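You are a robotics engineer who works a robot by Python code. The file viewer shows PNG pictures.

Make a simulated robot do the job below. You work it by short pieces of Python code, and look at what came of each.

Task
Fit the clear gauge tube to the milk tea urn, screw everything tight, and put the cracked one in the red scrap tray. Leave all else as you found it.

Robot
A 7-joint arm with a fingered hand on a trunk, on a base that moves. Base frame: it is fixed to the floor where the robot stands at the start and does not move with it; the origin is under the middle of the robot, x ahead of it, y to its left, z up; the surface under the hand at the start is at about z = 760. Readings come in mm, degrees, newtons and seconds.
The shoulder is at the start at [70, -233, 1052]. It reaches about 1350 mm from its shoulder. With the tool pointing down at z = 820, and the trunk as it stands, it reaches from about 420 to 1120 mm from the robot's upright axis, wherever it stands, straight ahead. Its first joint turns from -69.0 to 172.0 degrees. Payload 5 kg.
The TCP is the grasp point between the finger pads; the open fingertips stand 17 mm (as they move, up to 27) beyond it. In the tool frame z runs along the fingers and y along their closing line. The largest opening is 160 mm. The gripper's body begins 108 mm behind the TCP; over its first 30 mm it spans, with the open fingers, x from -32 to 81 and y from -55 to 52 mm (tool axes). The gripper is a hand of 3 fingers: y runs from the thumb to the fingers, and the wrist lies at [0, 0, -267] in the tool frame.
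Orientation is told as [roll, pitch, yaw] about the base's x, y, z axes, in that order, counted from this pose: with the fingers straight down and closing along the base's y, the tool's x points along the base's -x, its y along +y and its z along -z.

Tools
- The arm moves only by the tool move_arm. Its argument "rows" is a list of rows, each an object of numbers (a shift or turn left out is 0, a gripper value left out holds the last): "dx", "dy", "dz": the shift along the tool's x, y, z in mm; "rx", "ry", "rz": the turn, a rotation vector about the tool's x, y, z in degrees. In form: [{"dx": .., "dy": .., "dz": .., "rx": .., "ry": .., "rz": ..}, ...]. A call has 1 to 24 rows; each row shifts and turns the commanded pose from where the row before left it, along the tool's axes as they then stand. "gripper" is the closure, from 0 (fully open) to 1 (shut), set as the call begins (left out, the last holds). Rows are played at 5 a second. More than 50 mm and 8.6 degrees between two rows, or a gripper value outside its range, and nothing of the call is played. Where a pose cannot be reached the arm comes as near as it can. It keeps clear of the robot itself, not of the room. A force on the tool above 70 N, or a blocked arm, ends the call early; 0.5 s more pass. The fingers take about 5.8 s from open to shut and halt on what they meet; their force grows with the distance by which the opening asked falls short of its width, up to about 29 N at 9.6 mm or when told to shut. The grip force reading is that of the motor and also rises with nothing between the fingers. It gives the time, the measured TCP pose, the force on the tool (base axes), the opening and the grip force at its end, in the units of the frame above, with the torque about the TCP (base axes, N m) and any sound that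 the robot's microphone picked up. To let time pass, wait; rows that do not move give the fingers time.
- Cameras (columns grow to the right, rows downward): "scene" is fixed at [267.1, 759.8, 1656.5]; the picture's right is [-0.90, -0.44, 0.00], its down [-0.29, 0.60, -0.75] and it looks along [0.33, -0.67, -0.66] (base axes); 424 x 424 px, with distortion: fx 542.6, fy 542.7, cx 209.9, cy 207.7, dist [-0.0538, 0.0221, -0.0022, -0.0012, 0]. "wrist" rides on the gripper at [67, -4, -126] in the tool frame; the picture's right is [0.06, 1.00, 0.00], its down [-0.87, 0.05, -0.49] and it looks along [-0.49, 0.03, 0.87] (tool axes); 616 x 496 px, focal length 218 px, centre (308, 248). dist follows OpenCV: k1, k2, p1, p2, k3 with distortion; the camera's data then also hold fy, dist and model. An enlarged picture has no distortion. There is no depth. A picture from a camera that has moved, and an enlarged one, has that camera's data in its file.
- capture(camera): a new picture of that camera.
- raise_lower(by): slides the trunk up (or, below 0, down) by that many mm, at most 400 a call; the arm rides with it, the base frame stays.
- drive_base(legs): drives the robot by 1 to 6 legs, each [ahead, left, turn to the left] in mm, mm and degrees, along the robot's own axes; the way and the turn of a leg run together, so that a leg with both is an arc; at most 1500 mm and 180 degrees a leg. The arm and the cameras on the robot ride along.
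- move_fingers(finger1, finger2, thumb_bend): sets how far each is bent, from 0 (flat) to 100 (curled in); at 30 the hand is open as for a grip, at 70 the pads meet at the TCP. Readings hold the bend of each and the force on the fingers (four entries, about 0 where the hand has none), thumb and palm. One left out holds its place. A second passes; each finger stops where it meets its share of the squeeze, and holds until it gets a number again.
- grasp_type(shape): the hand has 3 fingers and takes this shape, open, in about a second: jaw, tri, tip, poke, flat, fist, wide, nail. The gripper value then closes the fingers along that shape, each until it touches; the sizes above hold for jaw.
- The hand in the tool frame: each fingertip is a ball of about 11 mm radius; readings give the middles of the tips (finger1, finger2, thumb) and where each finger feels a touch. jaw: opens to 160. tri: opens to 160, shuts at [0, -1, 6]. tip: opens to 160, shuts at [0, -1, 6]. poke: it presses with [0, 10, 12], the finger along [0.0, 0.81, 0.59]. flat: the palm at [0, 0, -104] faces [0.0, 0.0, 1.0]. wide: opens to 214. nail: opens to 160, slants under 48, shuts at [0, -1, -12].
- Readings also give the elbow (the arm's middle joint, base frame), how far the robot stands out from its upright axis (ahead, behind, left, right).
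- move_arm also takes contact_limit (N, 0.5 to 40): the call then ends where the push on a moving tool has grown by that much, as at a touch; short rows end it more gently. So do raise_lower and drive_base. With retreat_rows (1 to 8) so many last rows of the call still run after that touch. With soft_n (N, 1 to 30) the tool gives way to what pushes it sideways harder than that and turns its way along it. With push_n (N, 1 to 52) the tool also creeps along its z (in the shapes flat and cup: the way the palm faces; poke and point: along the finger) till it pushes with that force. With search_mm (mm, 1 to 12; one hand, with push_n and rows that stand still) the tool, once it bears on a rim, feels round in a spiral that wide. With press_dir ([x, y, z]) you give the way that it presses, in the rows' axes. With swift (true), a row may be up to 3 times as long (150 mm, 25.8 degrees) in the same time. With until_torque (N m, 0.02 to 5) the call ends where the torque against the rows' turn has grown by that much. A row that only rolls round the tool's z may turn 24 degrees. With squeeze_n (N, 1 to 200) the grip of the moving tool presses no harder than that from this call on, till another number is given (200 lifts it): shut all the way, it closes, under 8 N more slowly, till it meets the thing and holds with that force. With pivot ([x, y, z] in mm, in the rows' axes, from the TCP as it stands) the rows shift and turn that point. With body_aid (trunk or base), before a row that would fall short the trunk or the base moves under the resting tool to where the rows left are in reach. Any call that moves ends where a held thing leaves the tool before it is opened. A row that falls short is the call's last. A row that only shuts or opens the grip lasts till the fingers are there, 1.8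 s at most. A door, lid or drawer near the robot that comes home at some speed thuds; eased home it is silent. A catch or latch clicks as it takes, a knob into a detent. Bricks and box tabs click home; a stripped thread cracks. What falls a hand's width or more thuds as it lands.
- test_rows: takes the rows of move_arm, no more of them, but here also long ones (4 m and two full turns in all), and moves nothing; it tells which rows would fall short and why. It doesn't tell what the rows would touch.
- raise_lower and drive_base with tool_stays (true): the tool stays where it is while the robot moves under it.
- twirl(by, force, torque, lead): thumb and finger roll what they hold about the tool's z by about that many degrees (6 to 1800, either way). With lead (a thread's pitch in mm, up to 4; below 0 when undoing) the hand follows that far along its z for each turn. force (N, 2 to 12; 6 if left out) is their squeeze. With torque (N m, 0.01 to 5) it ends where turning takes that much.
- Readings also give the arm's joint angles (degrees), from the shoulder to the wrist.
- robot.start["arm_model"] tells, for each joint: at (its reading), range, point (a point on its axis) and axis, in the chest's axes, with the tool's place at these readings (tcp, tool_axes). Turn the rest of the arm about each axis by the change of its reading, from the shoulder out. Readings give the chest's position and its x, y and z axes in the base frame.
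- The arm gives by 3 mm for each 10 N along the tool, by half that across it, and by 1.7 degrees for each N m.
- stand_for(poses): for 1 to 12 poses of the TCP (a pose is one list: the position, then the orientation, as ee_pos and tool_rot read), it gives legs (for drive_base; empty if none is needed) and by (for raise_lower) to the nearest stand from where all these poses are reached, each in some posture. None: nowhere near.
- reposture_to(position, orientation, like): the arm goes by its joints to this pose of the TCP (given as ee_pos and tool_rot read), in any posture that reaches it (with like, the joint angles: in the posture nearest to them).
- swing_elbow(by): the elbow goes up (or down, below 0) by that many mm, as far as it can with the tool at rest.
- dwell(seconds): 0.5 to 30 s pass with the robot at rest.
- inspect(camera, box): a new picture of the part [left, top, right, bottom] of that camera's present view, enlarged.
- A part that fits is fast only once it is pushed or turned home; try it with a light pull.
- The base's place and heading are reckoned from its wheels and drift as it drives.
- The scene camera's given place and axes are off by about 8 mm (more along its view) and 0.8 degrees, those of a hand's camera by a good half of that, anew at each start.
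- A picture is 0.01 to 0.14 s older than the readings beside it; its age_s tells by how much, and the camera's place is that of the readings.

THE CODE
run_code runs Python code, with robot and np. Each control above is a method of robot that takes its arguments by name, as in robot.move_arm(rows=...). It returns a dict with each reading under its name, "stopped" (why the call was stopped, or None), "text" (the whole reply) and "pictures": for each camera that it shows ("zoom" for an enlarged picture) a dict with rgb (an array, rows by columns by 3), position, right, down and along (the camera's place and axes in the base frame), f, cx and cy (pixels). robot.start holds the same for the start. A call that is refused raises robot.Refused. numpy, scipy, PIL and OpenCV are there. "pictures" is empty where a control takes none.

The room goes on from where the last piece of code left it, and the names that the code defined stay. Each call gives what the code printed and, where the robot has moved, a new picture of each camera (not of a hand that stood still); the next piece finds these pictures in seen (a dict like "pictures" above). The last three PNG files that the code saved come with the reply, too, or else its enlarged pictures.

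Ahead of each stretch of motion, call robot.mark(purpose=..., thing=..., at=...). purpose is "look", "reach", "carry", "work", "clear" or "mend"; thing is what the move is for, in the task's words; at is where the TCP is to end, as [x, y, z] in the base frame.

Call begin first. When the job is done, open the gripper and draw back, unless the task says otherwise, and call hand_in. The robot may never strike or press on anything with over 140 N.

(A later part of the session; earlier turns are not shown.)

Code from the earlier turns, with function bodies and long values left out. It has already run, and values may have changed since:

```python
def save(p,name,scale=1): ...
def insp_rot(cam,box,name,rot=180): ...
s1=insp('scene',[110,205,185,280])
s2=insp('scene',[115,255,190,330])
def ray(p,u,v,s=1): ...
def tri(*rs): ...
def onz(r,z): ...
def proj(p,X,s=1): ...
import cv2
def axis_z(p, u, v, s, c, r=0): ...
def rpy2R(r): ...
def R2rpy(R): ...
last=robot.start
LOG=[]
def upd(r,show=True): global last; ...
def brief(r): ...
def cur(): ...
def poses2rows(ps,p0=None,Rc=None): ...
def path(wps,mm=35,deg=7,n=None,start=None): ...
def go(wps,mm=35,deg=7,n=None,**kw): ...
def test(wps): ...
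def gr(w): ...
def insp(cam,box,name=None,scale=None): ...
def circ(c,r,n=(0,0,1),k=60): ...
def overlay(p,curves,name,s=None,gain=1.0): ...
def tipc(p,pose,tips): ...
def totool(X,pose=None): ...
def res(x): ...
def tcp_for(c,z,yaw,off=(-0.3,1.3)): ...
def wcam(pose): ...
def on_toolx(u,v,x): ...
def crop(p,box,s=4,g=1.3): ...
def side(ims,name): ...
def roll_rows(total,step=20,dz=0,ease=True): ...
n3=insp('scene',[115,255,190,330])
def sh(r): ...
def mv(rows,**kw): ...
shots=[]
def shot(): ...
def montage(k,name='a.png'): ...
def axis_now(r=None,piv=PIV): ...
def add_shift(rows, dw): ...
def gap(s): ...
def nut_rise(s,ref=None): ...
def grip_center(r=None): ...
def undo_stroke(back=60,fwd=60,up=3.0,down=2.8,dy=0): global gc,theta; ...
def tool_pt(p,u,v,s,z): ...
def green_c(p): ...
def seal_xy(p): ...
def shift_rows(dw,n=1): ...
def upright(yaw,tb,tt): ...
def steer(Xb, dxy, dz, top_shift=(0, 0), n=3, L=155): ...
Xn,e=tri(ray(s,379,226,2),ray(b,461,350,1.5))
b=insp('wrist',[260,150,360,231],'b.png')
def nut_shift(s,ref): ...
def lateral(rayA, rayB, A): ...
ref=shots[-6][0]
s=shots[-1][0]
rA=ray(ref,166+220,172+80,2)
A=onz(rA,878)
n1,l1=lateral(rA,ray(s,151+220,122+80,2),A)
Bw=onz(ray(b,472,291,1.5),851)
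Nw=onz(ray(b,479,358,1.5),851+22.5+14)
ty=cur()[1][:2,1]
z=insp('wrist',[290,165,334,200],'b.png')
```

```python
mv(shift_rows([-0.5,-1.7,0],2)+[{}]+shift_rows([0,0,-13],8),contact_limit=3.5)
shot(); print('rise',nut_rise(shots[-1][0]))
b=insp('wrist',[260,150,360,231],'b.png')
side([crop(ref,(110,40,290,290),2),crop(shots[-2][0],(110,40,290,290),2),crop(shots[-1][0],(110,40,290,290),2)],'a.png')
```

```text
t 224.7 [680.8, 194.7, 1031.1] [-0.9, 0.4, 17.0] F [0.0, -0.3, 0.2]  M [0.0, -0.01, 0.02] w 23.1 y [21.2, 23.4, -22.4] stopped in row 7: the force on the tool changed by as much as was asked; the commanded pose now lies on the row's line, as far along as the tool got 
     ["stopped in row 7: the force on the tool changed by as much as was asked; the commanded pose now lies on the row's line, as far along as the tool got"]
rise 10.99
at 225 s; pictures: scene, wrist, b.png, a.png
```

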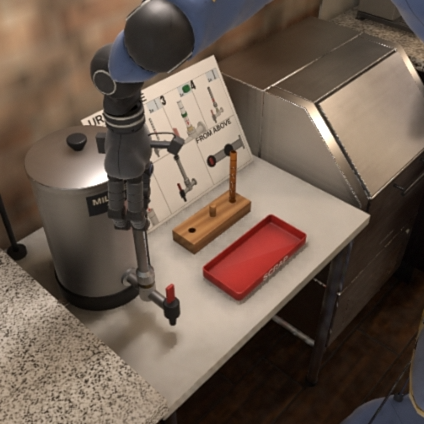

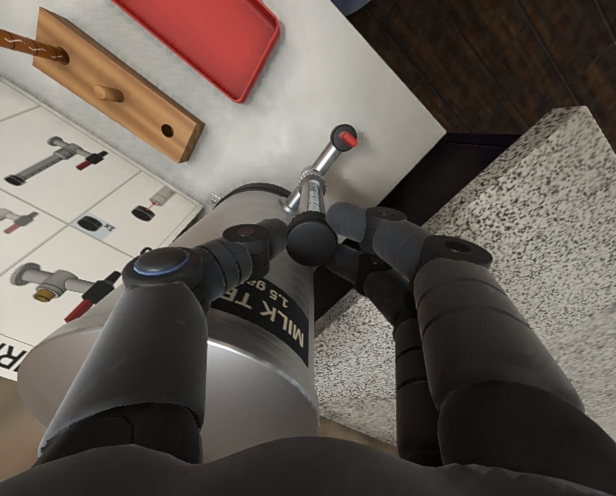

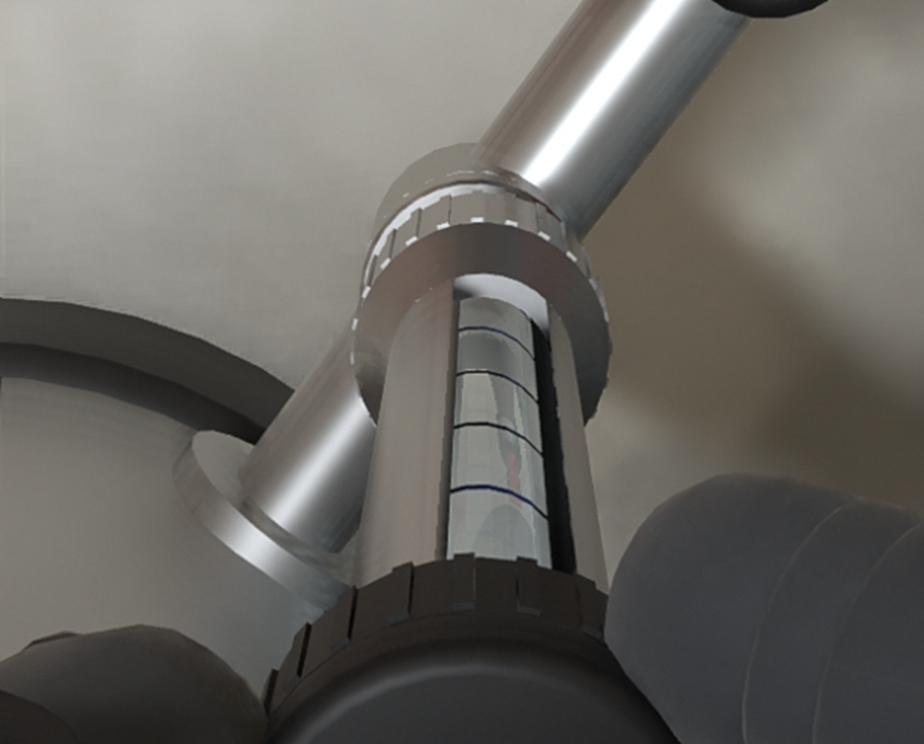

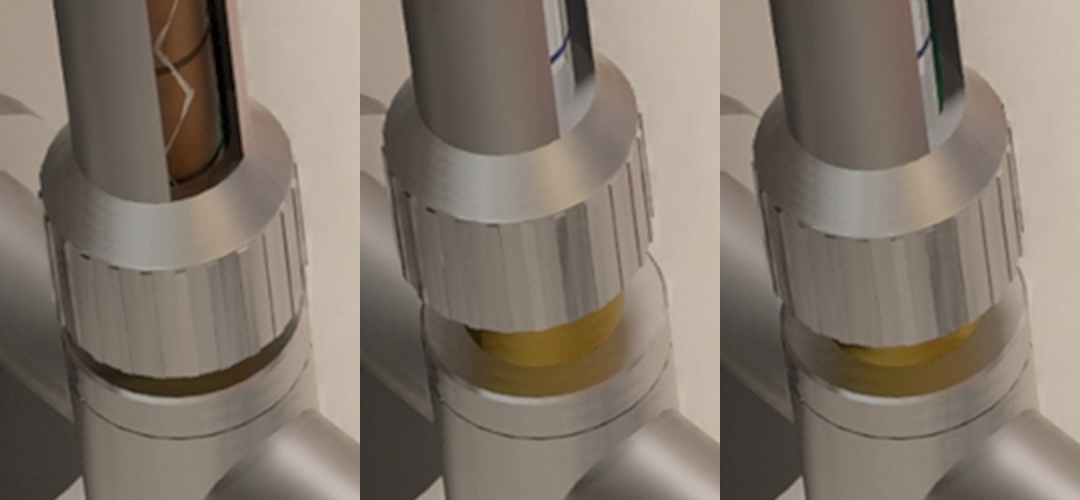

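```python
n=insp('scene',[110,205,185,280])
side([crop(s1,(90,20,290,424),2),crop(n,(90,20,290,424),2)],'a.png')
z=insp('wrist',[285,175,345,223]); crop(z,(0,0,616,496),2,1.2).save('b.png')
print(tool_pt(b,481,355,1.5,145))
def edges(p,row,x0,x1):
    g=p['rgb'].astype(float).mean(2)[row-1:row+2,x0:x1].mean(0); d=np.abs(np.diff(g)); i=d.argmax(); lo,hi=max(i-2,0),i+3
    return x0+0.5+(d[lo:hi]*np.arange(len(d))[lo:hi]).sum()/d[lo:hi].sum()
for row in (200,240,300,350):
    c0=int(132+(row-150)*0.13)
    print(row,edges(s1,row,c0-12,c0+12),edges(n,row,c0-12,c0+12),edges(s1,row,c0+62,c0+88),edges(n,row,c0+62,c0+88))
```

```text
[ -1.1   4.8 145. ]
200 137.63274336283186 134.91183431952663 211.79832402234638 211.5899437851343
240 143.09777227722773 140.87898686679173 215.9553440702782 216.77089880578254
300 151.36009732360097 149.85993208828523 222.76846424384524 224.1146978021978
350 158.3609022556391 156.99312169312168 228.61188118811882 230.54150943396226
at 225 s; pictures: a.png, b.png
```

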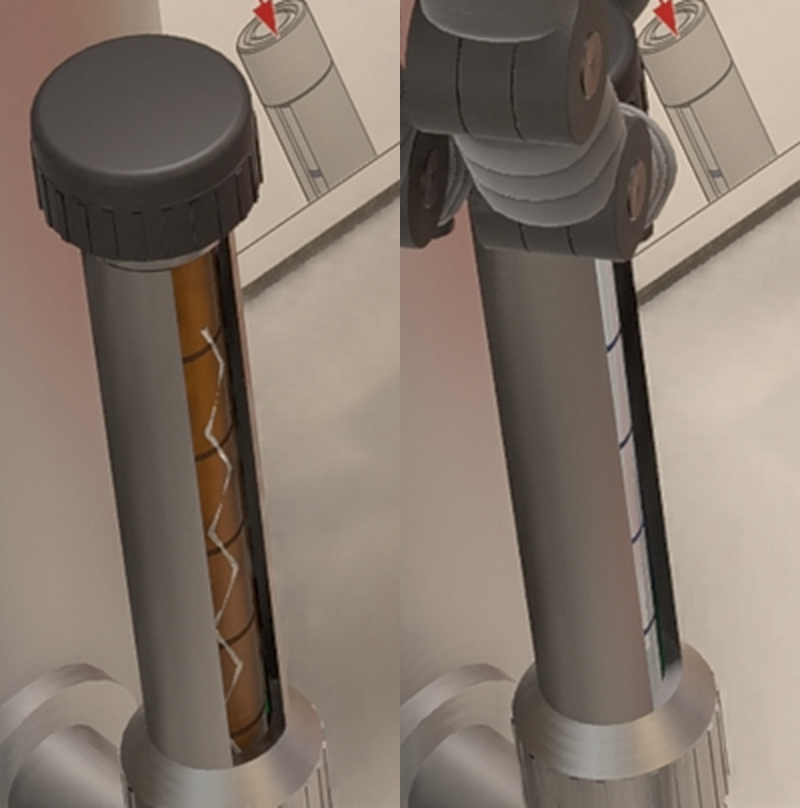

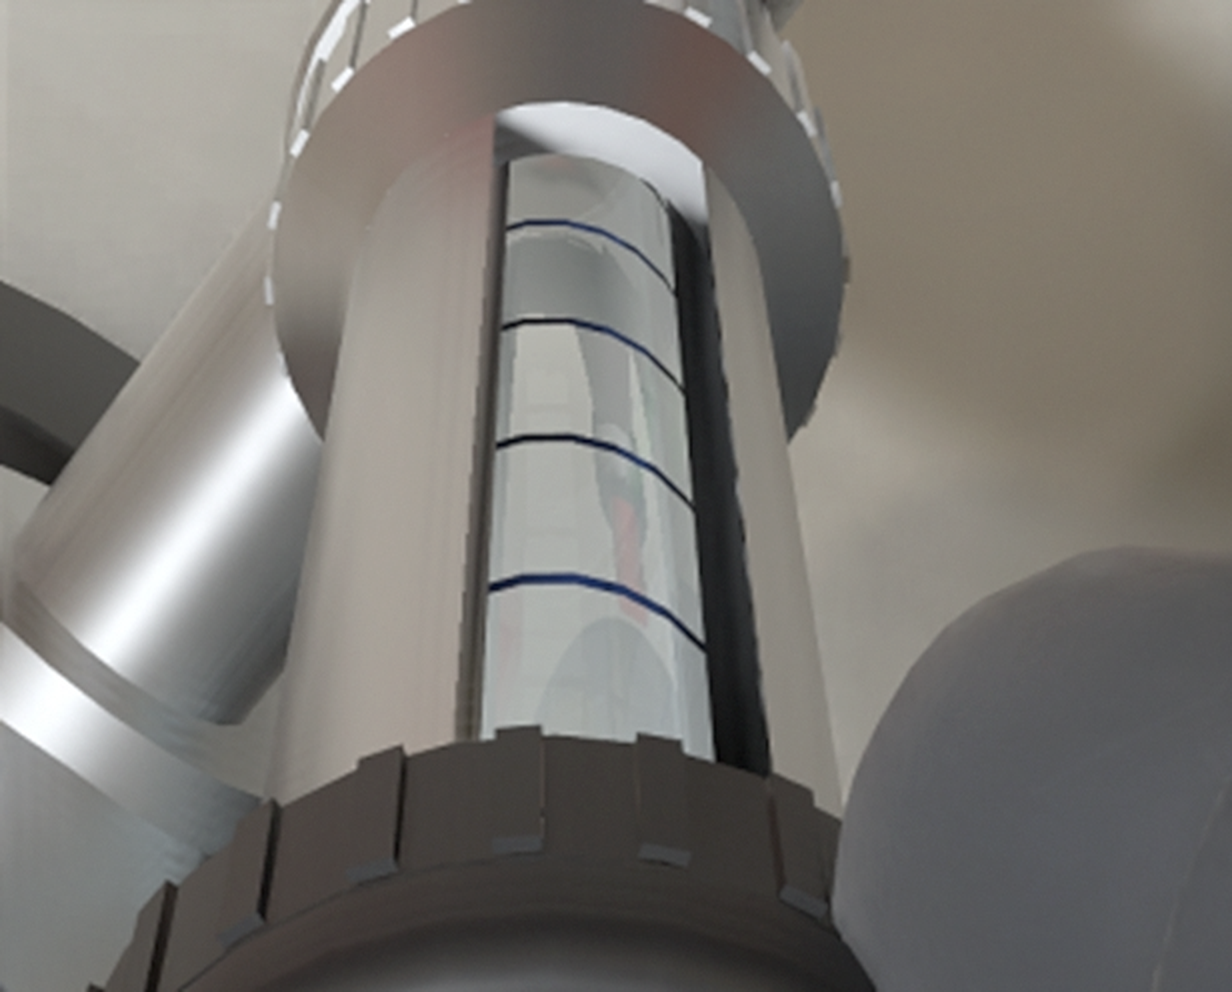

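```python
robot.mark(purpose='work',thing='gauge guard',at=[678,195,1021])
p,R=cur(); piv=np.array([-0.3,2.3,0]); c0=p+R@piv; r0=np.array(last['tool_rot'])
ps=[]
for f in np.cumsum([0.5,1,1,1,1,1,1,1,0.5])/8:
    Rk=rpy2R([r0[0]*(1-f),r0[1]*(1-f),r0[2]-60*f]); ps.append((c0+np.array([-0.9,-0.4,0])*min(1,2*f)-Rk@piv,Rk))
mv(poses2rows(ps),push_n=3)
shot(); print('rise',nut_rise(shots[-1][0]))
b=insp('wrist',[260,150,360,231],'b.png'); n=insp('scene',[105,195,180,270],'c.png')
side([crop(ref,(110,40,290,290),2),crop(shots[-2][0],(110,40,290,290),2),crop(shots[-1][0],(110,40,290,290),2)],'a.png')
```

```text
t 227.0 [676.1, 195.9, 1026.3] [-0.2, 0.1, -43.2] F [0.2, -0.2, -1.0]  M [-0.01, 0.05, -0.01] w 22.9 y [21.2, 23.4, -22.4]  
rise 6.67
at 227 s; pictures: scene, wrist, b.png, c.png, a.png
```

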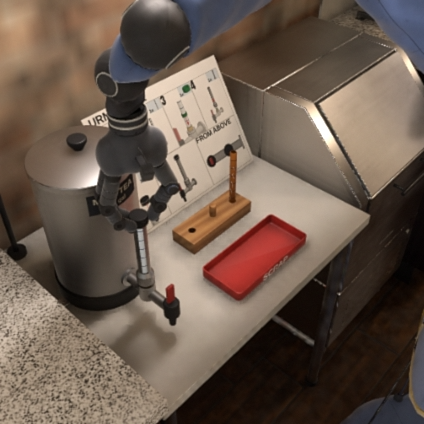

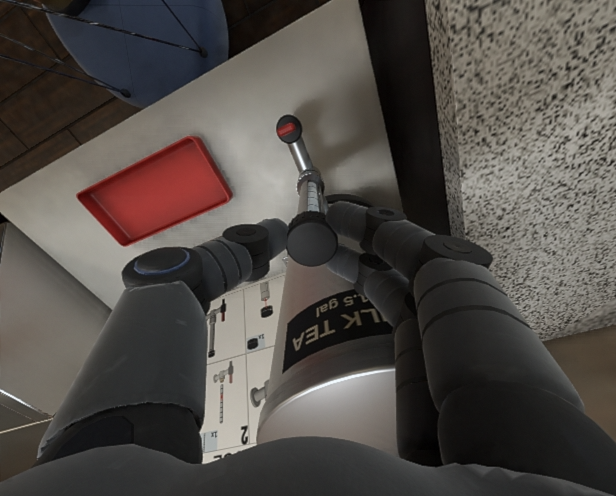

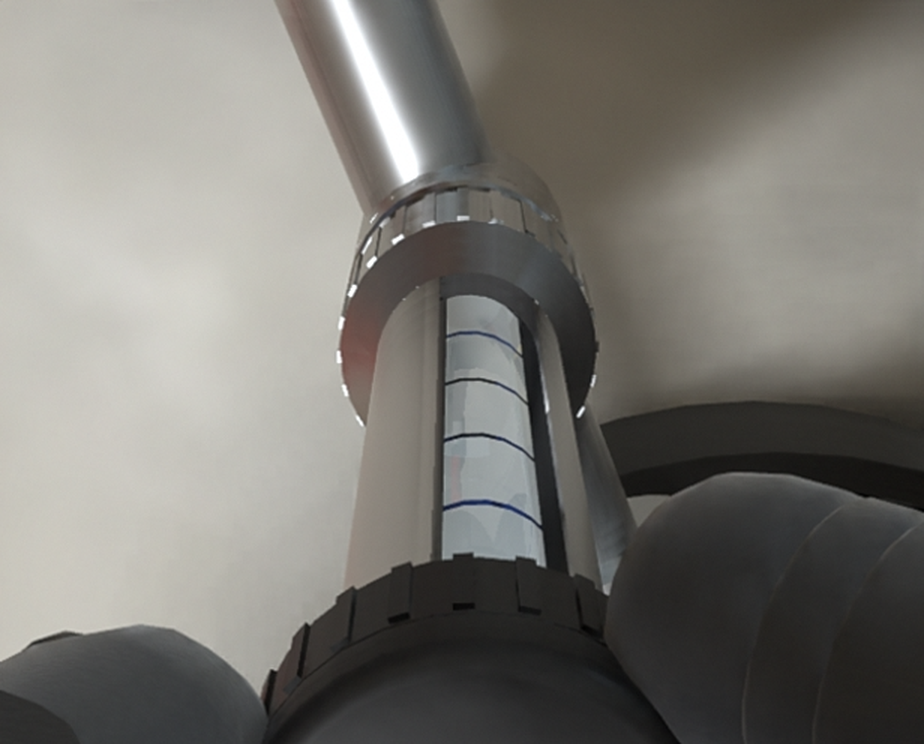

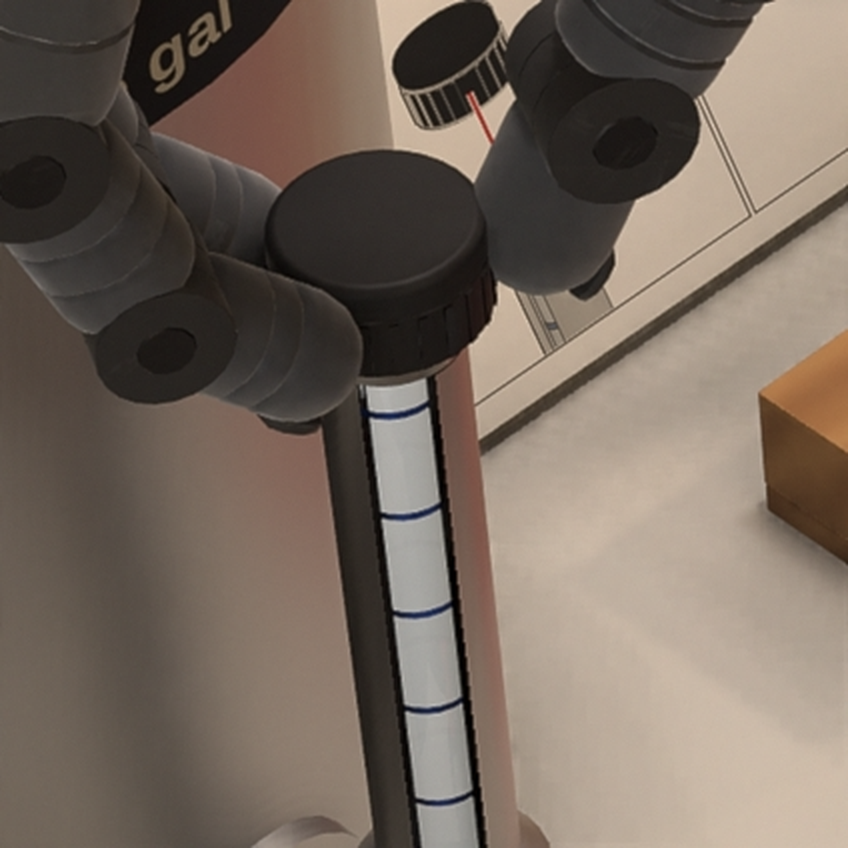

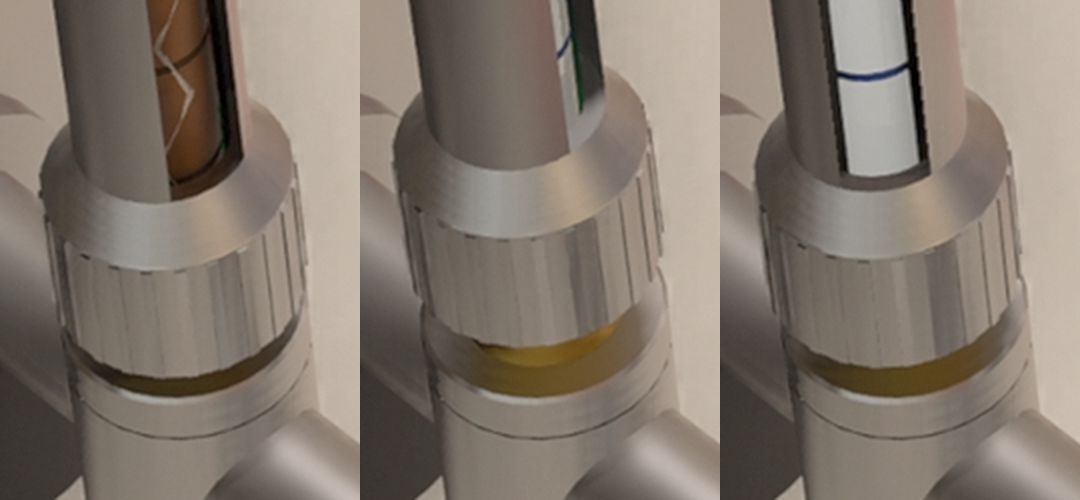

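```python
PIVC=[-0.2,2.1,0]
mv(roll_rows(-58,15),pivot=PIVC)
mv([{'dz':1.2}]*5,contact_limit=3)
shot(); print('rise',nut_rise(shots[-1][0]))
b=insp('wrist',[260,150,360,231],'b.png')
side([crop(ref,(110,40,290,290),2),crop(shots[-2][0],(110,40,290,290),2),crop(shots[-1][0],(110,40,290,290),2)],'a.png')
```

```text
t 228.4 [679.3, 194.9, 1026.4] [-0.3, 0.0, 14.7] F [0.4, -0.8, -1.1]  M [-0.06, 0.03, 0.0] w 22.9 y [21.2, 23.4, -22.4]  
  t 229.5 [679.3, 193.7, 1022.9] [-0.3, 0.0, 14.5] F [1.8, 0.0, -0.6]  M [-0.04, -0.02, -0.02] w 22.8 y [21.2, 23.4, -22.4] stopped in row 3: the force on the tool changed by as much as was asked; the commanded pose now lies on the row's line, as far along as the tool got 
     ["stopped in row 3: the force on the tool changed by as much as was asked; the commanded pose now lies on the row's line, as far along as the tool got"]
rise 4.36
at 229 s; pictures: scene, wrist, b.png, a.png
```

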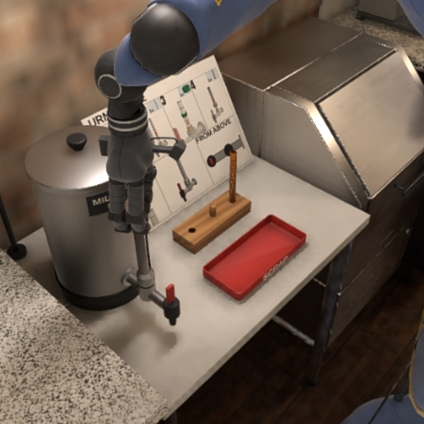

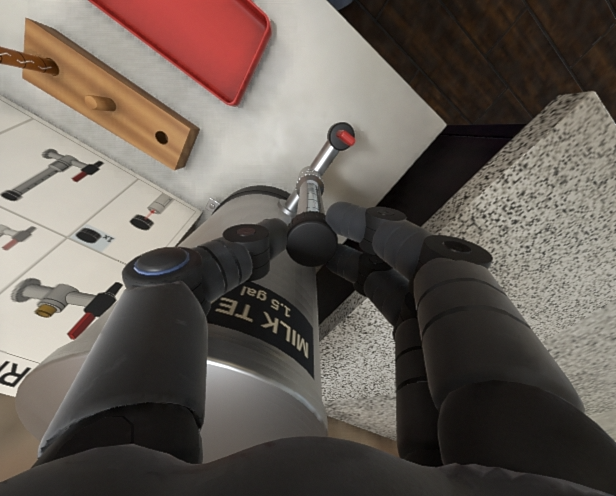

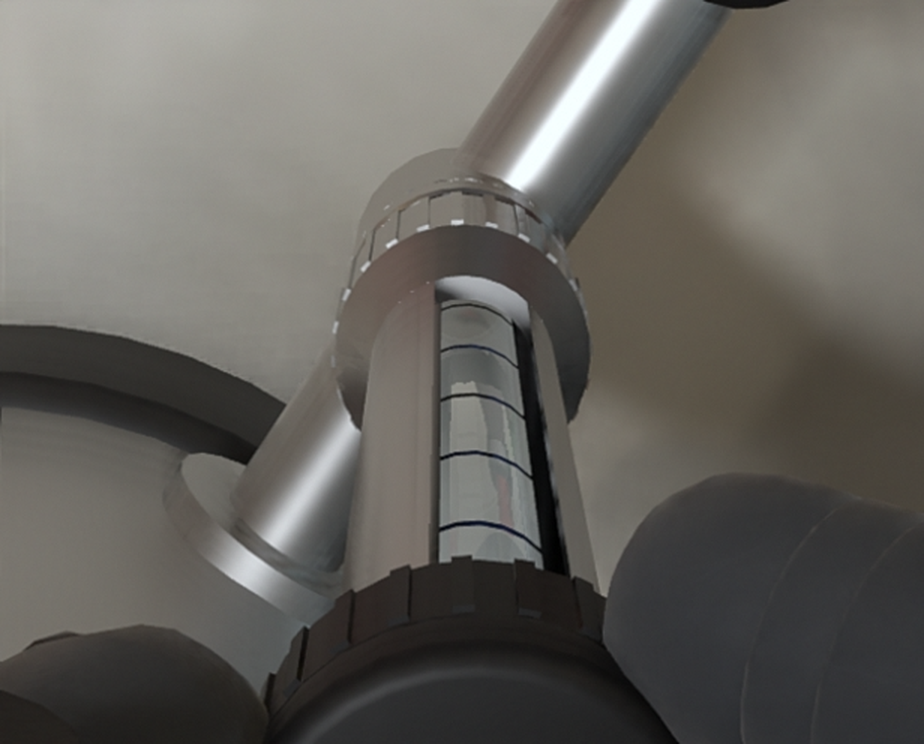

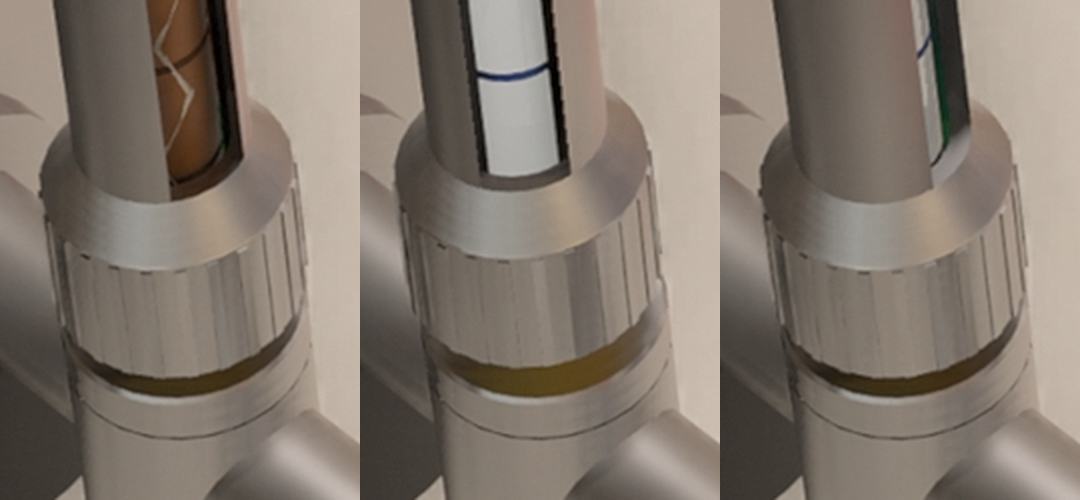

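```python
AXC=np.array([679.4,196.9])
def fwd_stroke(fwd=60,down=0.5,tq=0.15):
    r=mv(roll_rows(fwd,15,dz=down),pivot=PIVC,until_torque=tq); shot(); h=nut_rise(shots[-1][0]); print('rise',h); return h
def regrip(yaw=16,z=None,sq=16):
    mv([{}],gripper=gr(35))
    e=AXC-np.mean([axis_now(r,PIVC)[:2] for r in LOG[-4:]],0)
    ez=0 if z is None else z-np.mean([r['ee_pos'][2] for r in LOG[-2:]])
    rows=roll_rows(-(yaw-last['tool_rot'][2]),21)
    dw=[*(np.clip(0.7*e,-1.5,1.5) if np.linalg.norm(e)>1.0 else (0,0)),float(np.clip(0.7*ez,-1.5,1.5)) if abs(ez)>1 else 0]
    mv(add_shift(rows,dw),pivot=PIVC)
    mv([{}],gripper=1,squeeze_n=sq)
h=fwd_stroke(58,1.3)
for i in range(2):
    if last['stopped']: break
    regrip(z=1019.6+h); h=fwd_stroke()
montage(4)
```

```text
t 230.9 [675.5, 196.3, 1024.2] [0.0, 0.1, -43.2] F [-2.4, 0.9, 2.1]  M [-0.02, -0.06, 0.06] w 22.6 y [21.2, 24.2, -22.4]  
rise 4.24
  t 233.5 [675.3, 195.8, 1024.4] [0.0, 0.2, -43.2] F [-0.1, -0.2, 0.1] [-0.35, 0.56, 0.48] M [0.01, 0.01, 0.0] w 34.8 y [28.3, 28.0, -30.5]  
  t 234.7 [679.8, 195.9, 1025.2] [-0.4, 0.3, 16.4] F [0.3, -0.4, -0.4]  M [-0.02, -0.02, -0.02] w 34.6 y [28.3, 28.0, -30.5]  
  t 235.9 [681.4, 195.6, 1022.1] [-0.2, 0.1, 16.0] F [0.3, -1.5, -0.3] [-0.17, -0.27, 0.23] M [0.04, 0.0, -0.02] w 23.8 y [22.2, 22.3, -22.3]  
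  t 237.3 [678.5, 195.6, 1021.6] [0.2, 0.0, -44.0] F [0.2, 1.5, -0.3]  M [0.06, -0.02, 0.02] w 24.0 y [22.2, 23.2, -22.3]  
rise 4.04
  t 238.5 [678.5, 195.1, 1021.6] [0.1, 0.0, -43.9] F [-0.5, 0.2, -0.3] [0.08, 0.68, 0.1] M [0.0, -0.02, 0.03] w 34.0 y [28.4, 28.1, -29.4]  
  t 239.8 [678.0, 193.7, 1025.2] [-0.2, 0.2, 16.2] F [-0.2, -0.2, -0.4]  M [0.01, 0.01, 0.01] w 34.7 y [28.4, 28.1, -29.4]  
  t 240.8 [678.6, 194.9, 1023.6] [-0.2, 0.2, 16.1] F [-0.3, 0.8, -0.5] [-0.11, 0.47, 0.1] M [0.03, -0.01, 0.01] w 25.0 y [21.7, 24.0, -22.6]  
  t 242.2 [677.5, 196.8, 1022.9] [-0.2, 0.1, -44.3] F [-5.7, 2.1, -0.6]  M [0.01, 0.01, 0.02] w 24.6 y [21.7, 24.0, -23.6]  
rise 3.78
at 242 s; pictures: scene, wrist, a.png
```

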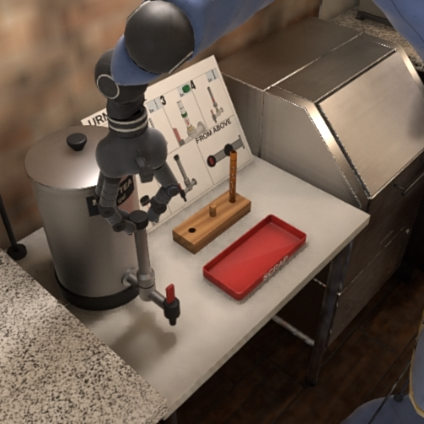

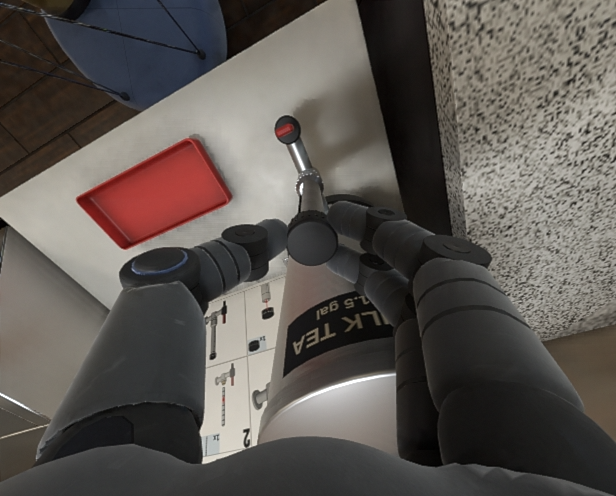

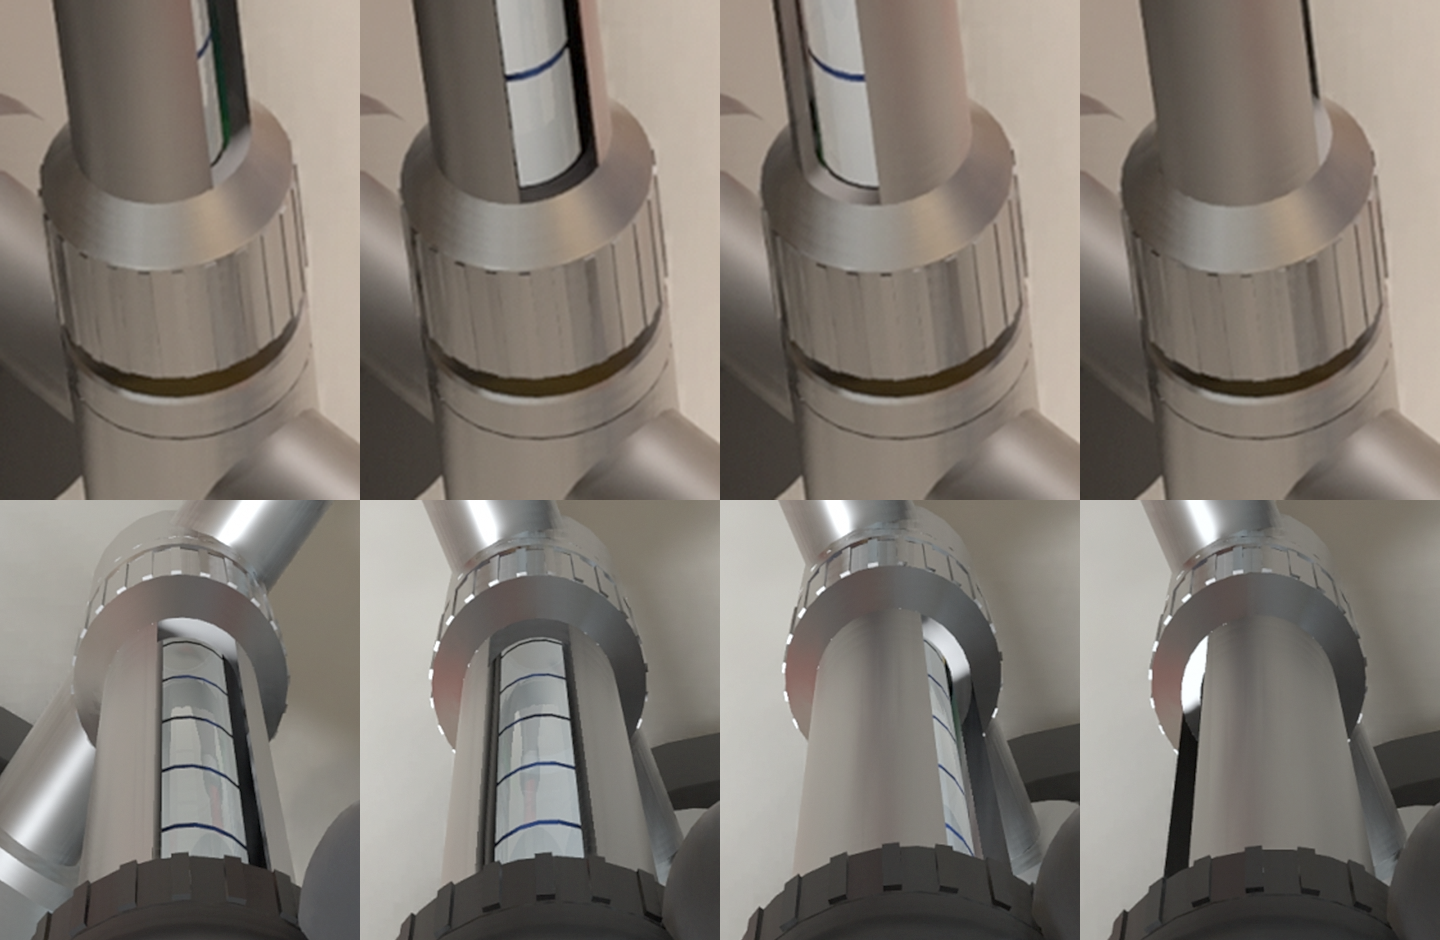

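```python
import io,contextlib
for i in range(13):
    buf=io.StringIO()
    with contextlib.redirect_stdout(buf):
        regrip(z=1019.6+h); hp=h; h=fwd_stroke()
    print('\n'.join(buf.getvalue().strip().split('\n')[-2:]))
    if last['stopped'] or h<0.55 or hp-h<0.05 or np.linalg.norm(last['wrist_force'])>12: break
montage(4)
```

```text
t 248.2 [676.8, 194.8, 1021.8] [-0.2, -0.2, -43.3] F [-2.8, -1.2, -0.2]  M [0.03, 0.01, 0.05] w 24.6 y [21.9, 21.6, -23.6]  
rise 3.52
  t 253.1 [678.1, 195.3, 1023.5] [-0.1, -0.2, -44.2] F [1.5, -0.2, 0.4]  M [-0.01, -0.02, 0.02] w 23.8 y [23.4, 22.4, -23.0]  
rise 3.22
  t 257.9 [676.2, 196.5, 1023.6] [-0.3, -0.1, -44.3] F [-4.5, 5.5, 0.3]  M [0.07, -0.03, 0.08] w 24.6 y [21.7, 23.0, -23.0]  
rise 3.01
  t 264.4 [678.8, 195.4, 1021.3] [-0.1, -0.1, -43.7] F [-2.5, -2.2, 2.5]  M [-0.05, -0.05, 0.06] w 23.9 y [22.9, 20.7, -23.2]  
rise 2.76
  t 269.6 [677.2, 196.6, 1021.8] [-0.2, -0.2, -44.1] F [-1.8, -2.2, 0.5]  M [0.03, 0.01, 0.03] w 24.0 y [22.1, 23.1, -23.3]  
rise 2.51
  t 274.9 [677.9, 195.8, 1023.0] [0.0, -0.2, -44.3] F [2.5, -1.6, -0.7]  M [-0.01, -0.03, 0.03] w 24.5 y [22.4, 22.5, -22.8]  
rise 2.25
  t 279.9 [677.1, 196.7, 1019.3] [0.0, -0.1, -44.2] F [0.4, 3.1, -0.1]  M [0.1, -0.05, 0.02] w 23.1 y [21.5, 23.3, -22.5]  
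rise 2.05
  t 285.0 [677.6, 194.5, 1020.0] [0.0, 0.0, -44.3] F [-2.0, 0.6, 0.0]  M [0.02, 0.0, 0.07] w 23.2 y [22.4, 23.0, -23.0]  
rise 1.77
  t 289.9 [677.5, 197.0, 1022.0] [-0.1, -0.1, -44.4] F [3.0, -1.0, -0.1]  M [0.06, -0.05, 0.06] w 22.8 y [22.0, 23.1, -23.4]  
rise 1.5
  t 295.1 [676.3, 196.5, 1019.8] [0.2, 0.0, -44.1] F [-4.4, 3.1, 0.4]  M [0.03, -0.01, 0.07] w 21.5 y [21.0, 24.0, -21.7]  
rise 1.32
  t 301.3 [677.5, 196.2, 1019.3] [0.0, -0.1, -44.0] F [-2.4, 0.4, 0.4]  M [0.02, -0.02, 0.04] w 24.2 y [21.8, 23.8, -21.9]  
rise 1.06
  t 306.3 [676.6, 195.6, 1021.3] [-0.1, -0.2, -44.2] F [-1.2, 1.5, -0.4]  M [0.01, 0.0, 0.04] w 25.4 y [23.7, 23.8, -21.8]  
rise 0.79
  t 311.8 [677.5, 196.2, 1020.7] [-0.3, 0.0, -44.1] F [-2.5, 0.9, 0.1]  M [0.02, -0.01, 0.01] w 24.4 y [21.5, 22.8, -22.8]  
rise 0.51
at 312 s; pictures: scene, wrist, a.png
```

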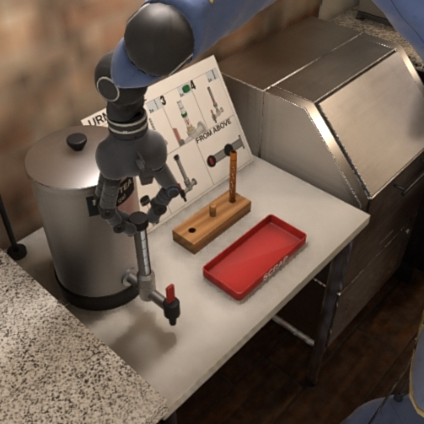

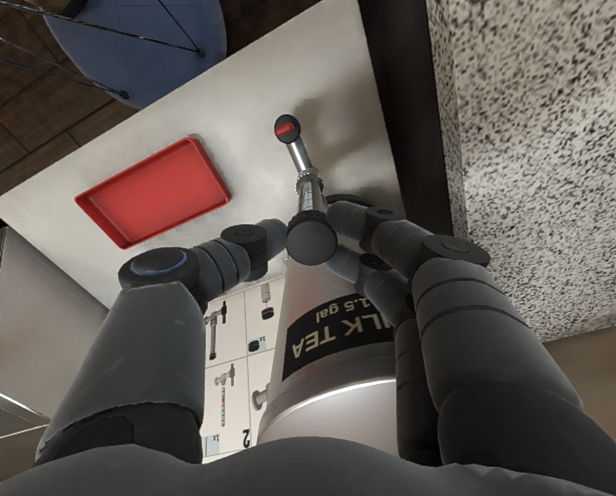

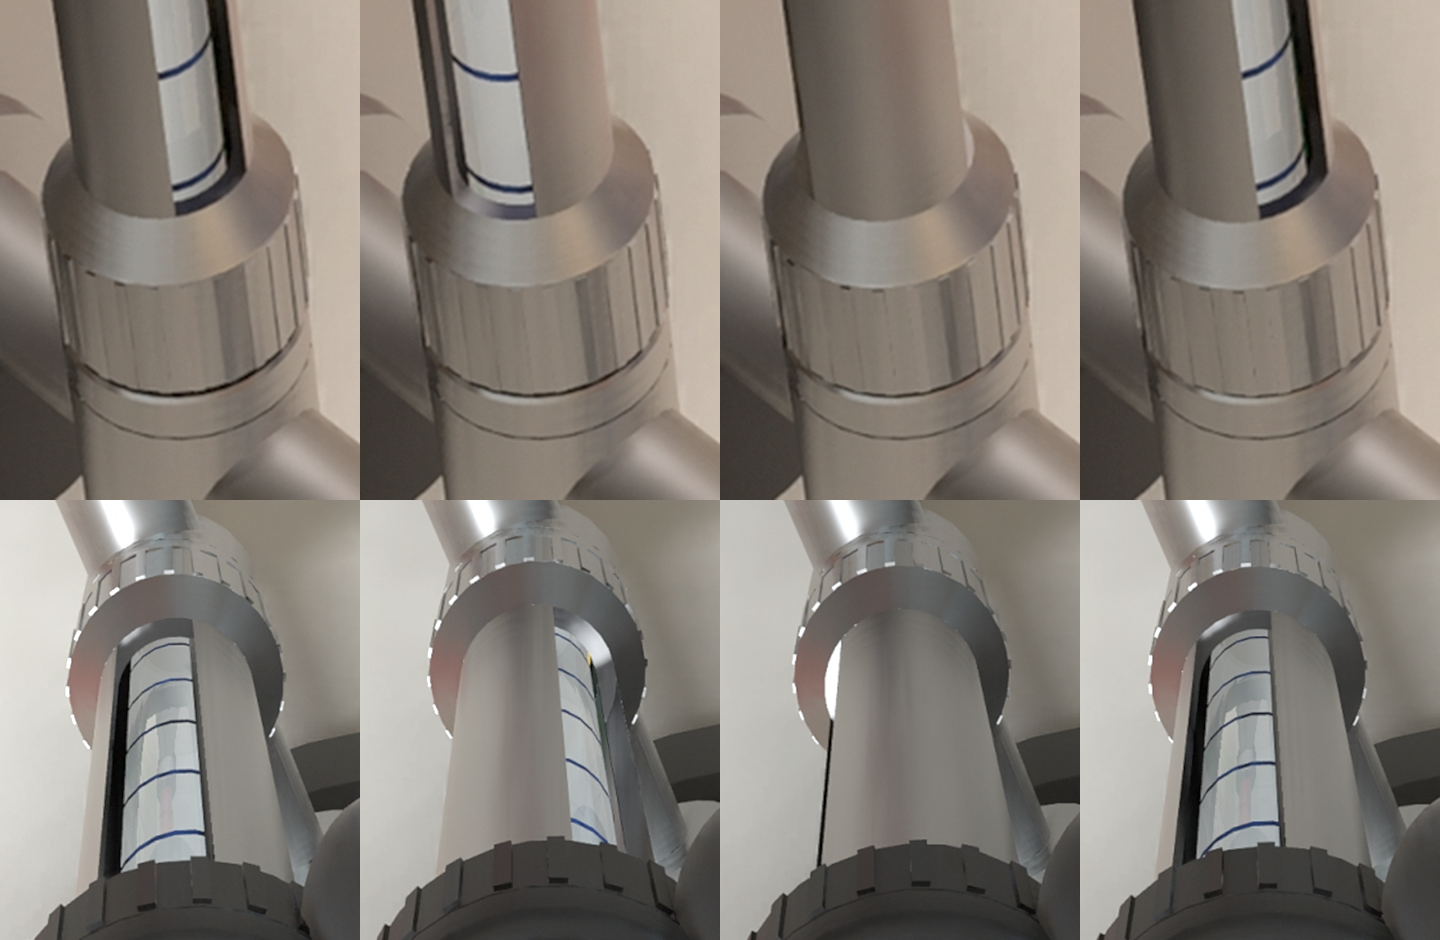

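```python
for i in range(2):
    regrip(z=1019.6+h); h=fwd_stroke()
    if last['stopped']: break
if not last['stopped']:
    regrip(yaw=17,z=1019.8,sq=200)
    mv([{'rz':3}]+[{'rz':5}]*11,pivot=PIVC,until_torque=0.22); shot(); print(nut_rise(shots[-1][0]))
montage(3)
n4=insp('scene',[115,255,190,330]); side([crop(s2,(110,20,240,230)),crop(n4,(110,20,240,230))],'b.png')
```

```text
t 313.0 [677.7, 196.1, 1021.2] [-0.3, -0.1, -44.1] F [-0.4, -0.3, -0.2] [-1.33, 0.39, -0.02] M [-0.02, 0.01, 0.0] w 33.8 y [27.0, 27.9, -29.2]  
  t 314.2 [680.6, 195.1, 1019.1] [-0.2, -0.1, 16.5] F [0.2, -0.4, -0.6]  M [0.02, -0.03, 0.01] w 34.8 y [28.0, 29.9, -29.2]  
  t 315.4 [679.0, 194.0, 1019.4] [-0.1, -0.1, 16.2] F [-0.2, 0.4, -0.1] [-0.02, 0.52, 0.06] M [0.02, 0.07, -0.02] w 24.4 y [21.7, 22.7, -23.3]  
  t 316.9 [677.4, 196.5, 1019.7] [-0.3, -0.3, -44.1] F [1.3, 1.2, 1.0]  M [-0.02, -0.05, 0.05] w 24.3 y [21.7, 22.7, -23.3]  
rise 0.28
  t 318.0 [678.8, 194.8, 1020.7] [-0.3, -0.1, -43.9] F [-1.0, 0.3, 0.7] [0.24, 0.8, -1.24] M [0.0, -0.02, -0.02] w 33.8 y [28.3, 26.9, -29.4]  
  t 319.3 [680.8, 196.6, 1019.1] [-0.2, 0.3, 16.3] F [0.3, 0.8, 0.6]  M [0.0, 0.01, -0.01] w 34.6 y [28.3, 27.7, -29.4]  
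  t 320.5 [680.5, 194.3, 1019.0] [-0.2, 0.3, 16.0] F [0.6, 0.2, -0.5] [-0.16, 0.3, -0.06] M [0.06, 0.0, 0.01] w 24.8 y [22.3, 23.2, -23.7]  
  t 321.9 [677.6, 196.5, 1018.6] [-0.1, 0.0, -44.2] F [-3.4, 0.6, 0.9]  M [0.0, 0.04, 0.03] w 24.7 y [21.8, 23.2, -23.7]  
rise 0.01
  t 323.1 [678.9, 197.2, 1019.8] [-0.2, 0.0, -43.9] F [0.1, -0.8, 0.2] [-1.21, 0.08, -1.3] M [0.03, 0.01, -0.03] w 34.1 y [27.9, 27.8, -29.0]  
  t 324.4 [679.4, 192.7, 1018.3] [-0.2, 0.3, 17.1] F [0.8, 0.1, 0.0]  M [0.0, -0.02, -0.05] w 34.9 y [27.9, 27.8, -29.0]  
  t 326.4 [679.4, 194.6, 1016.9] [-0.1, 0.1, 16.9] F [-0.2, -0.3, 0.1] [-0.15, -0.14, 0.18] M [0.08, -0.01, 0.02] w 24.5 y [21.0, 22.9, -22.0]  
  t 330.1 [678.1, 195.4, 1018.0] [0.0, 0.0, -37.7] F [-1.2, 1.4, 0.8]  M [0.08, -0.06, 0.17] w 24.6 y [21.0, 22.9, -22.0] stopped in row 12: the torque grew by the amount asked; the commanded pose is now the measured one 
     ['stopped in row 12: the torque grew by the amount asked; the commanded pose is now the measured one']
-0.07
at 330 s; pictures: scene, wrist, a.png, b.png
```

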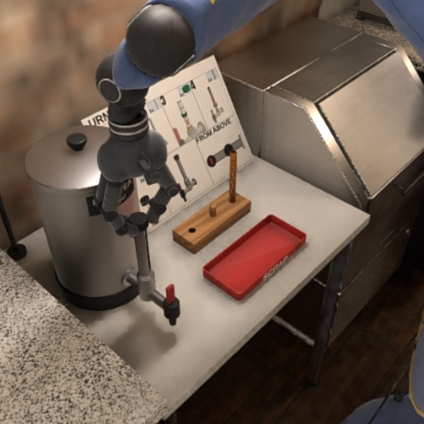

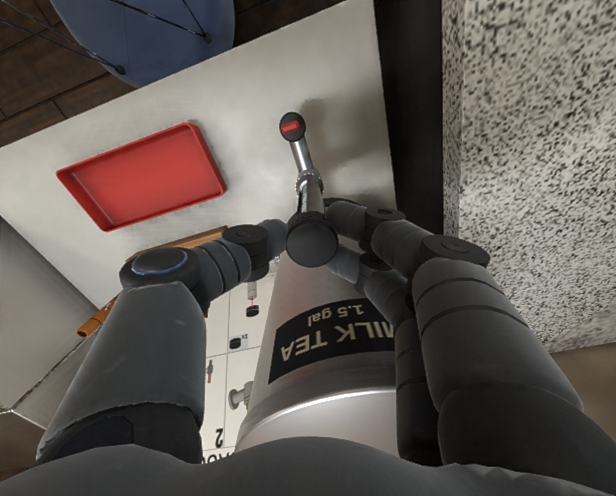

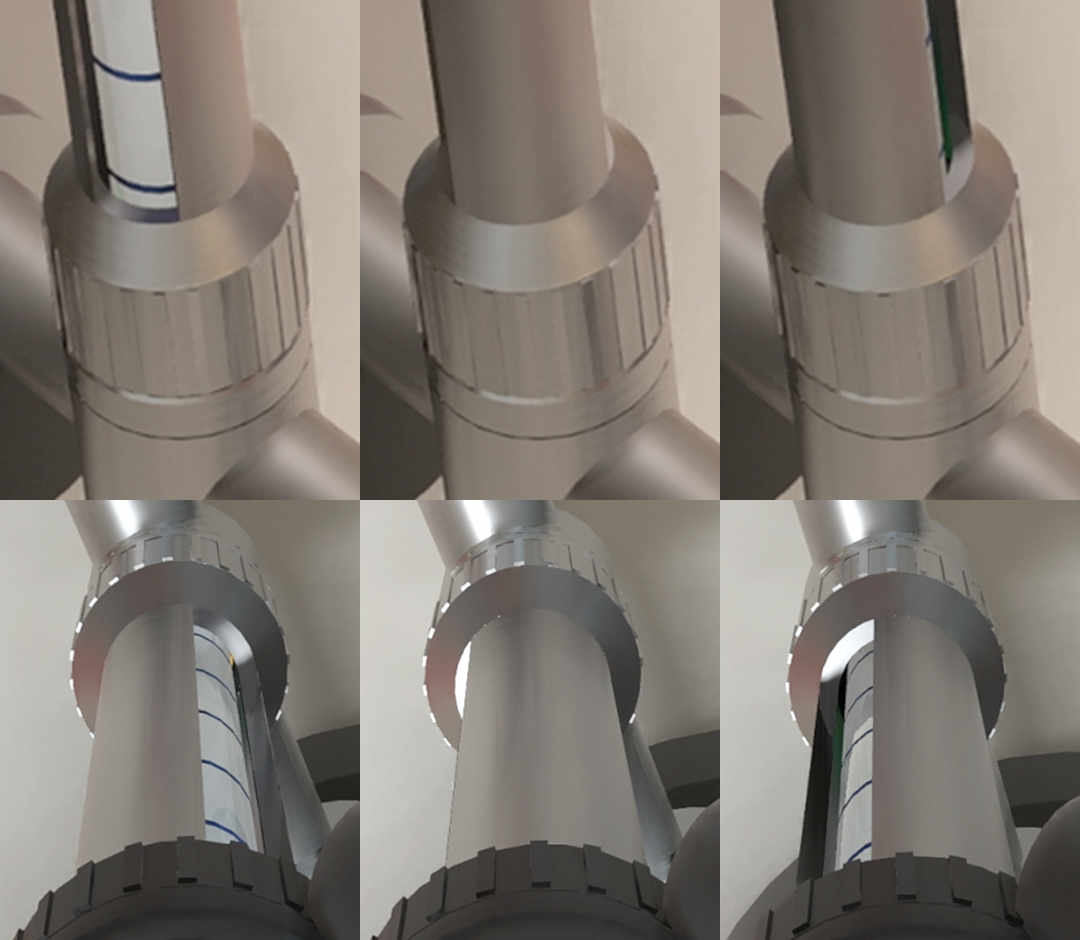

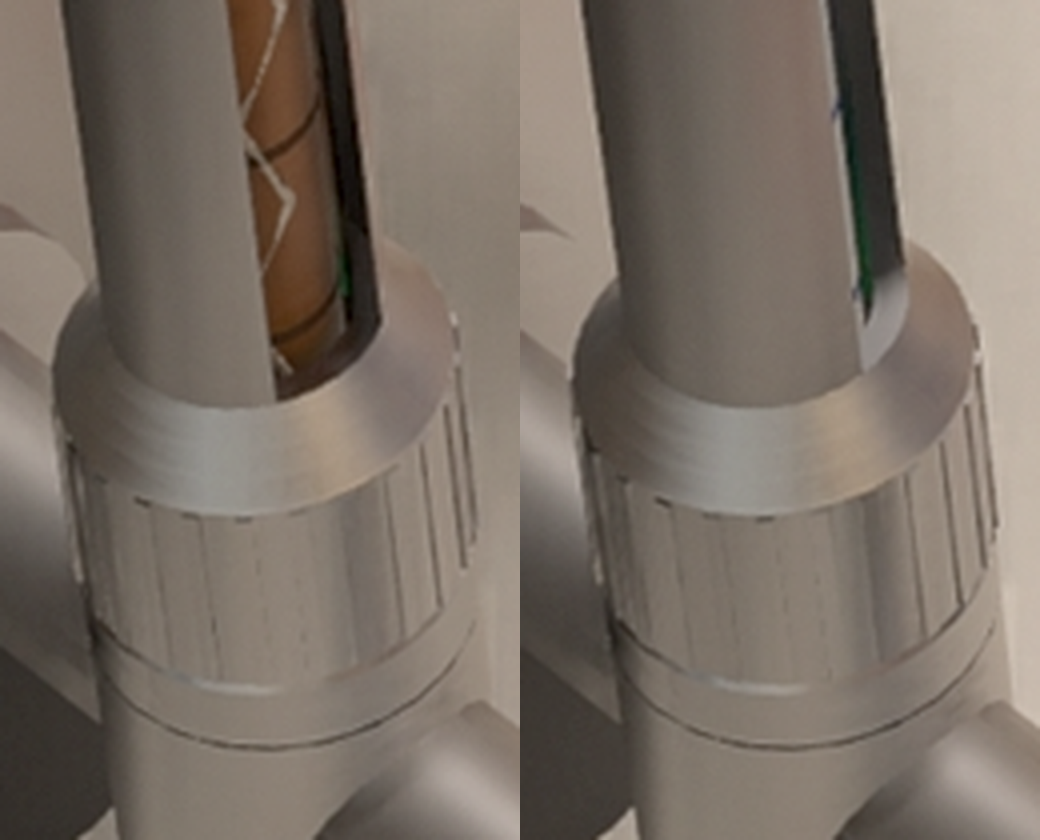

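```python
mv([{}],gripper=gr(33))
T=tcp_for([679.9,197.5],987,-8,(0,2.2))
robot.mark(purpose='reach',thing='gauge guard',at=T.tolist())
go([(T,[0,0,-8])],mm=10,deg=7)
robot.mark(purpose='work',thing='gauge guard',at=T.tolist())
mv([{}],gripper=1,squeeze_n=26); brief(last)
n5=insp('scene',[115,255,190,330])
m0=last['moment'][2]
mv([{'rz':2.5}]*7,pivot=[0,2.2,0],until_torque=float(max(0.1,0.36-m0))); brief(last)
n6=insp('scene',[115,255,190,330]); side([crop(x,(110,20,240,230),3) for x in (n3,n4,n5,n6)],'a.png'); b=insp('wrist',[260,150,360,231],'b.png')
```

```text
t 331.2 [677.0, 194.7, 1017.8] [-0.1, 0.0, -38.0] F [-0.4, 1.3, -1.0] [-0.26, 1.26, -0.27] M [0.04, -0.02, 0.01] w 31.1 y [24.6, 26.0, -25.8]  
t 332.9 pos [682.5, 195.3, 988.3] rot [0.0, 0.2, -7.7] F [0.4, 0.6, 0.3] M [0.0, 0.01, 0.02] w 33.1 gf 0.0 stop None
   tips [[15.1, 27.3, 6.8], [-14.6, 27.0, 5.4], [0.2, -27.8, 5.7]] ff [0.1, 0.0, 0.0, 0.0, 0.1, 0.1] q [135.2, -0.3, -114.6, 93.0, -62.4, 43.9, 101.8]
    {"joints allow a turn about the tool's z of": [70.0, -200.0]}
  t 335.0 [680.6, 194.5, 986.8] [0.0, 0.2, -7.8] F [1.7, -1.8, 0.1] [0.47, -0.1, 0.14] M [0.0, -0.05, 0.02] w 11.3 y [18.9, 8.8, -17.6]  
t 335.0 pos [680.6, 194.5, 986.8] rot [0.0, 0.2, -7.8] F [1.7, -1.8, 0.1] M [0.0, -0.05, 0.02] w 11.3 gf 26.1 stop None
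   tips [[15.2, 18.9, 6.2], [-15.0, 8.8, 5.2], [-0.1, -17.6, 3.8]] ff [8.2, 7.1, 0.1, 0.0, 15.8, 0.1] q [135.2, -0.3, -114.6, 93.1, -62.4, 43.8, 102.0]
    {'mean force': [0.47, -0.1, 0.14], 'touch': [[10.1, 10.9, 5.8], [-10.3, 3.1, 4.5], [1.4, -8.7, 3.9]], "joints allow a turn about the tool's z of": [70.0, -200.0]}
  t 337.9 [680.7, 193.8, 986.1] [0.2, 0.1, -23.1] F [3.0, -1.5, -1.0]  M [0.0, -0.05, 0.33] w 11.3 y [17.2, 8.8, -17.6] stopped in row 7: the torque grew by the amount asked; the commanded pose is now the measured one 
     ['stopped in row 7: the torque grew by the amount asked; the commanded pose is now the measured one']
t 337.9 pos [680.7, 193.8, 986.1] rot [0.2, 0.1, -23.1] F [3.0, -1.5, -1.0] M [0.0, -0.05, 0.33] w 11.3 gf 25.8 stop stopped in row 7: the torque grew by the amount asked; the commanded pose is now the measured one
   tips [[14.7, 17.2, 5.4], [-15.0, 8.8, 5.2], [-0.1, -17.6, 3.8]] ff [19.9, 12.6, 0.0, 0.1, 25.3, 0.0] q [133.6, 0.4, -112.3, 93.0, -65.3, 42.1, 116.5]
    {'touch': [[10.3, 12.0, 5.7], [-10.3, 2.8, 5.0], [2.3, -8.6, 4.6]], "joints allow a turn about the tool's z of": [60.0, -220.0], 'stopped in row 7': 'the torque grew by the amount asked; the commanded pose is now the measured one'}
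at 338 s; pictures: scene, wrist, a.png, b.png
```

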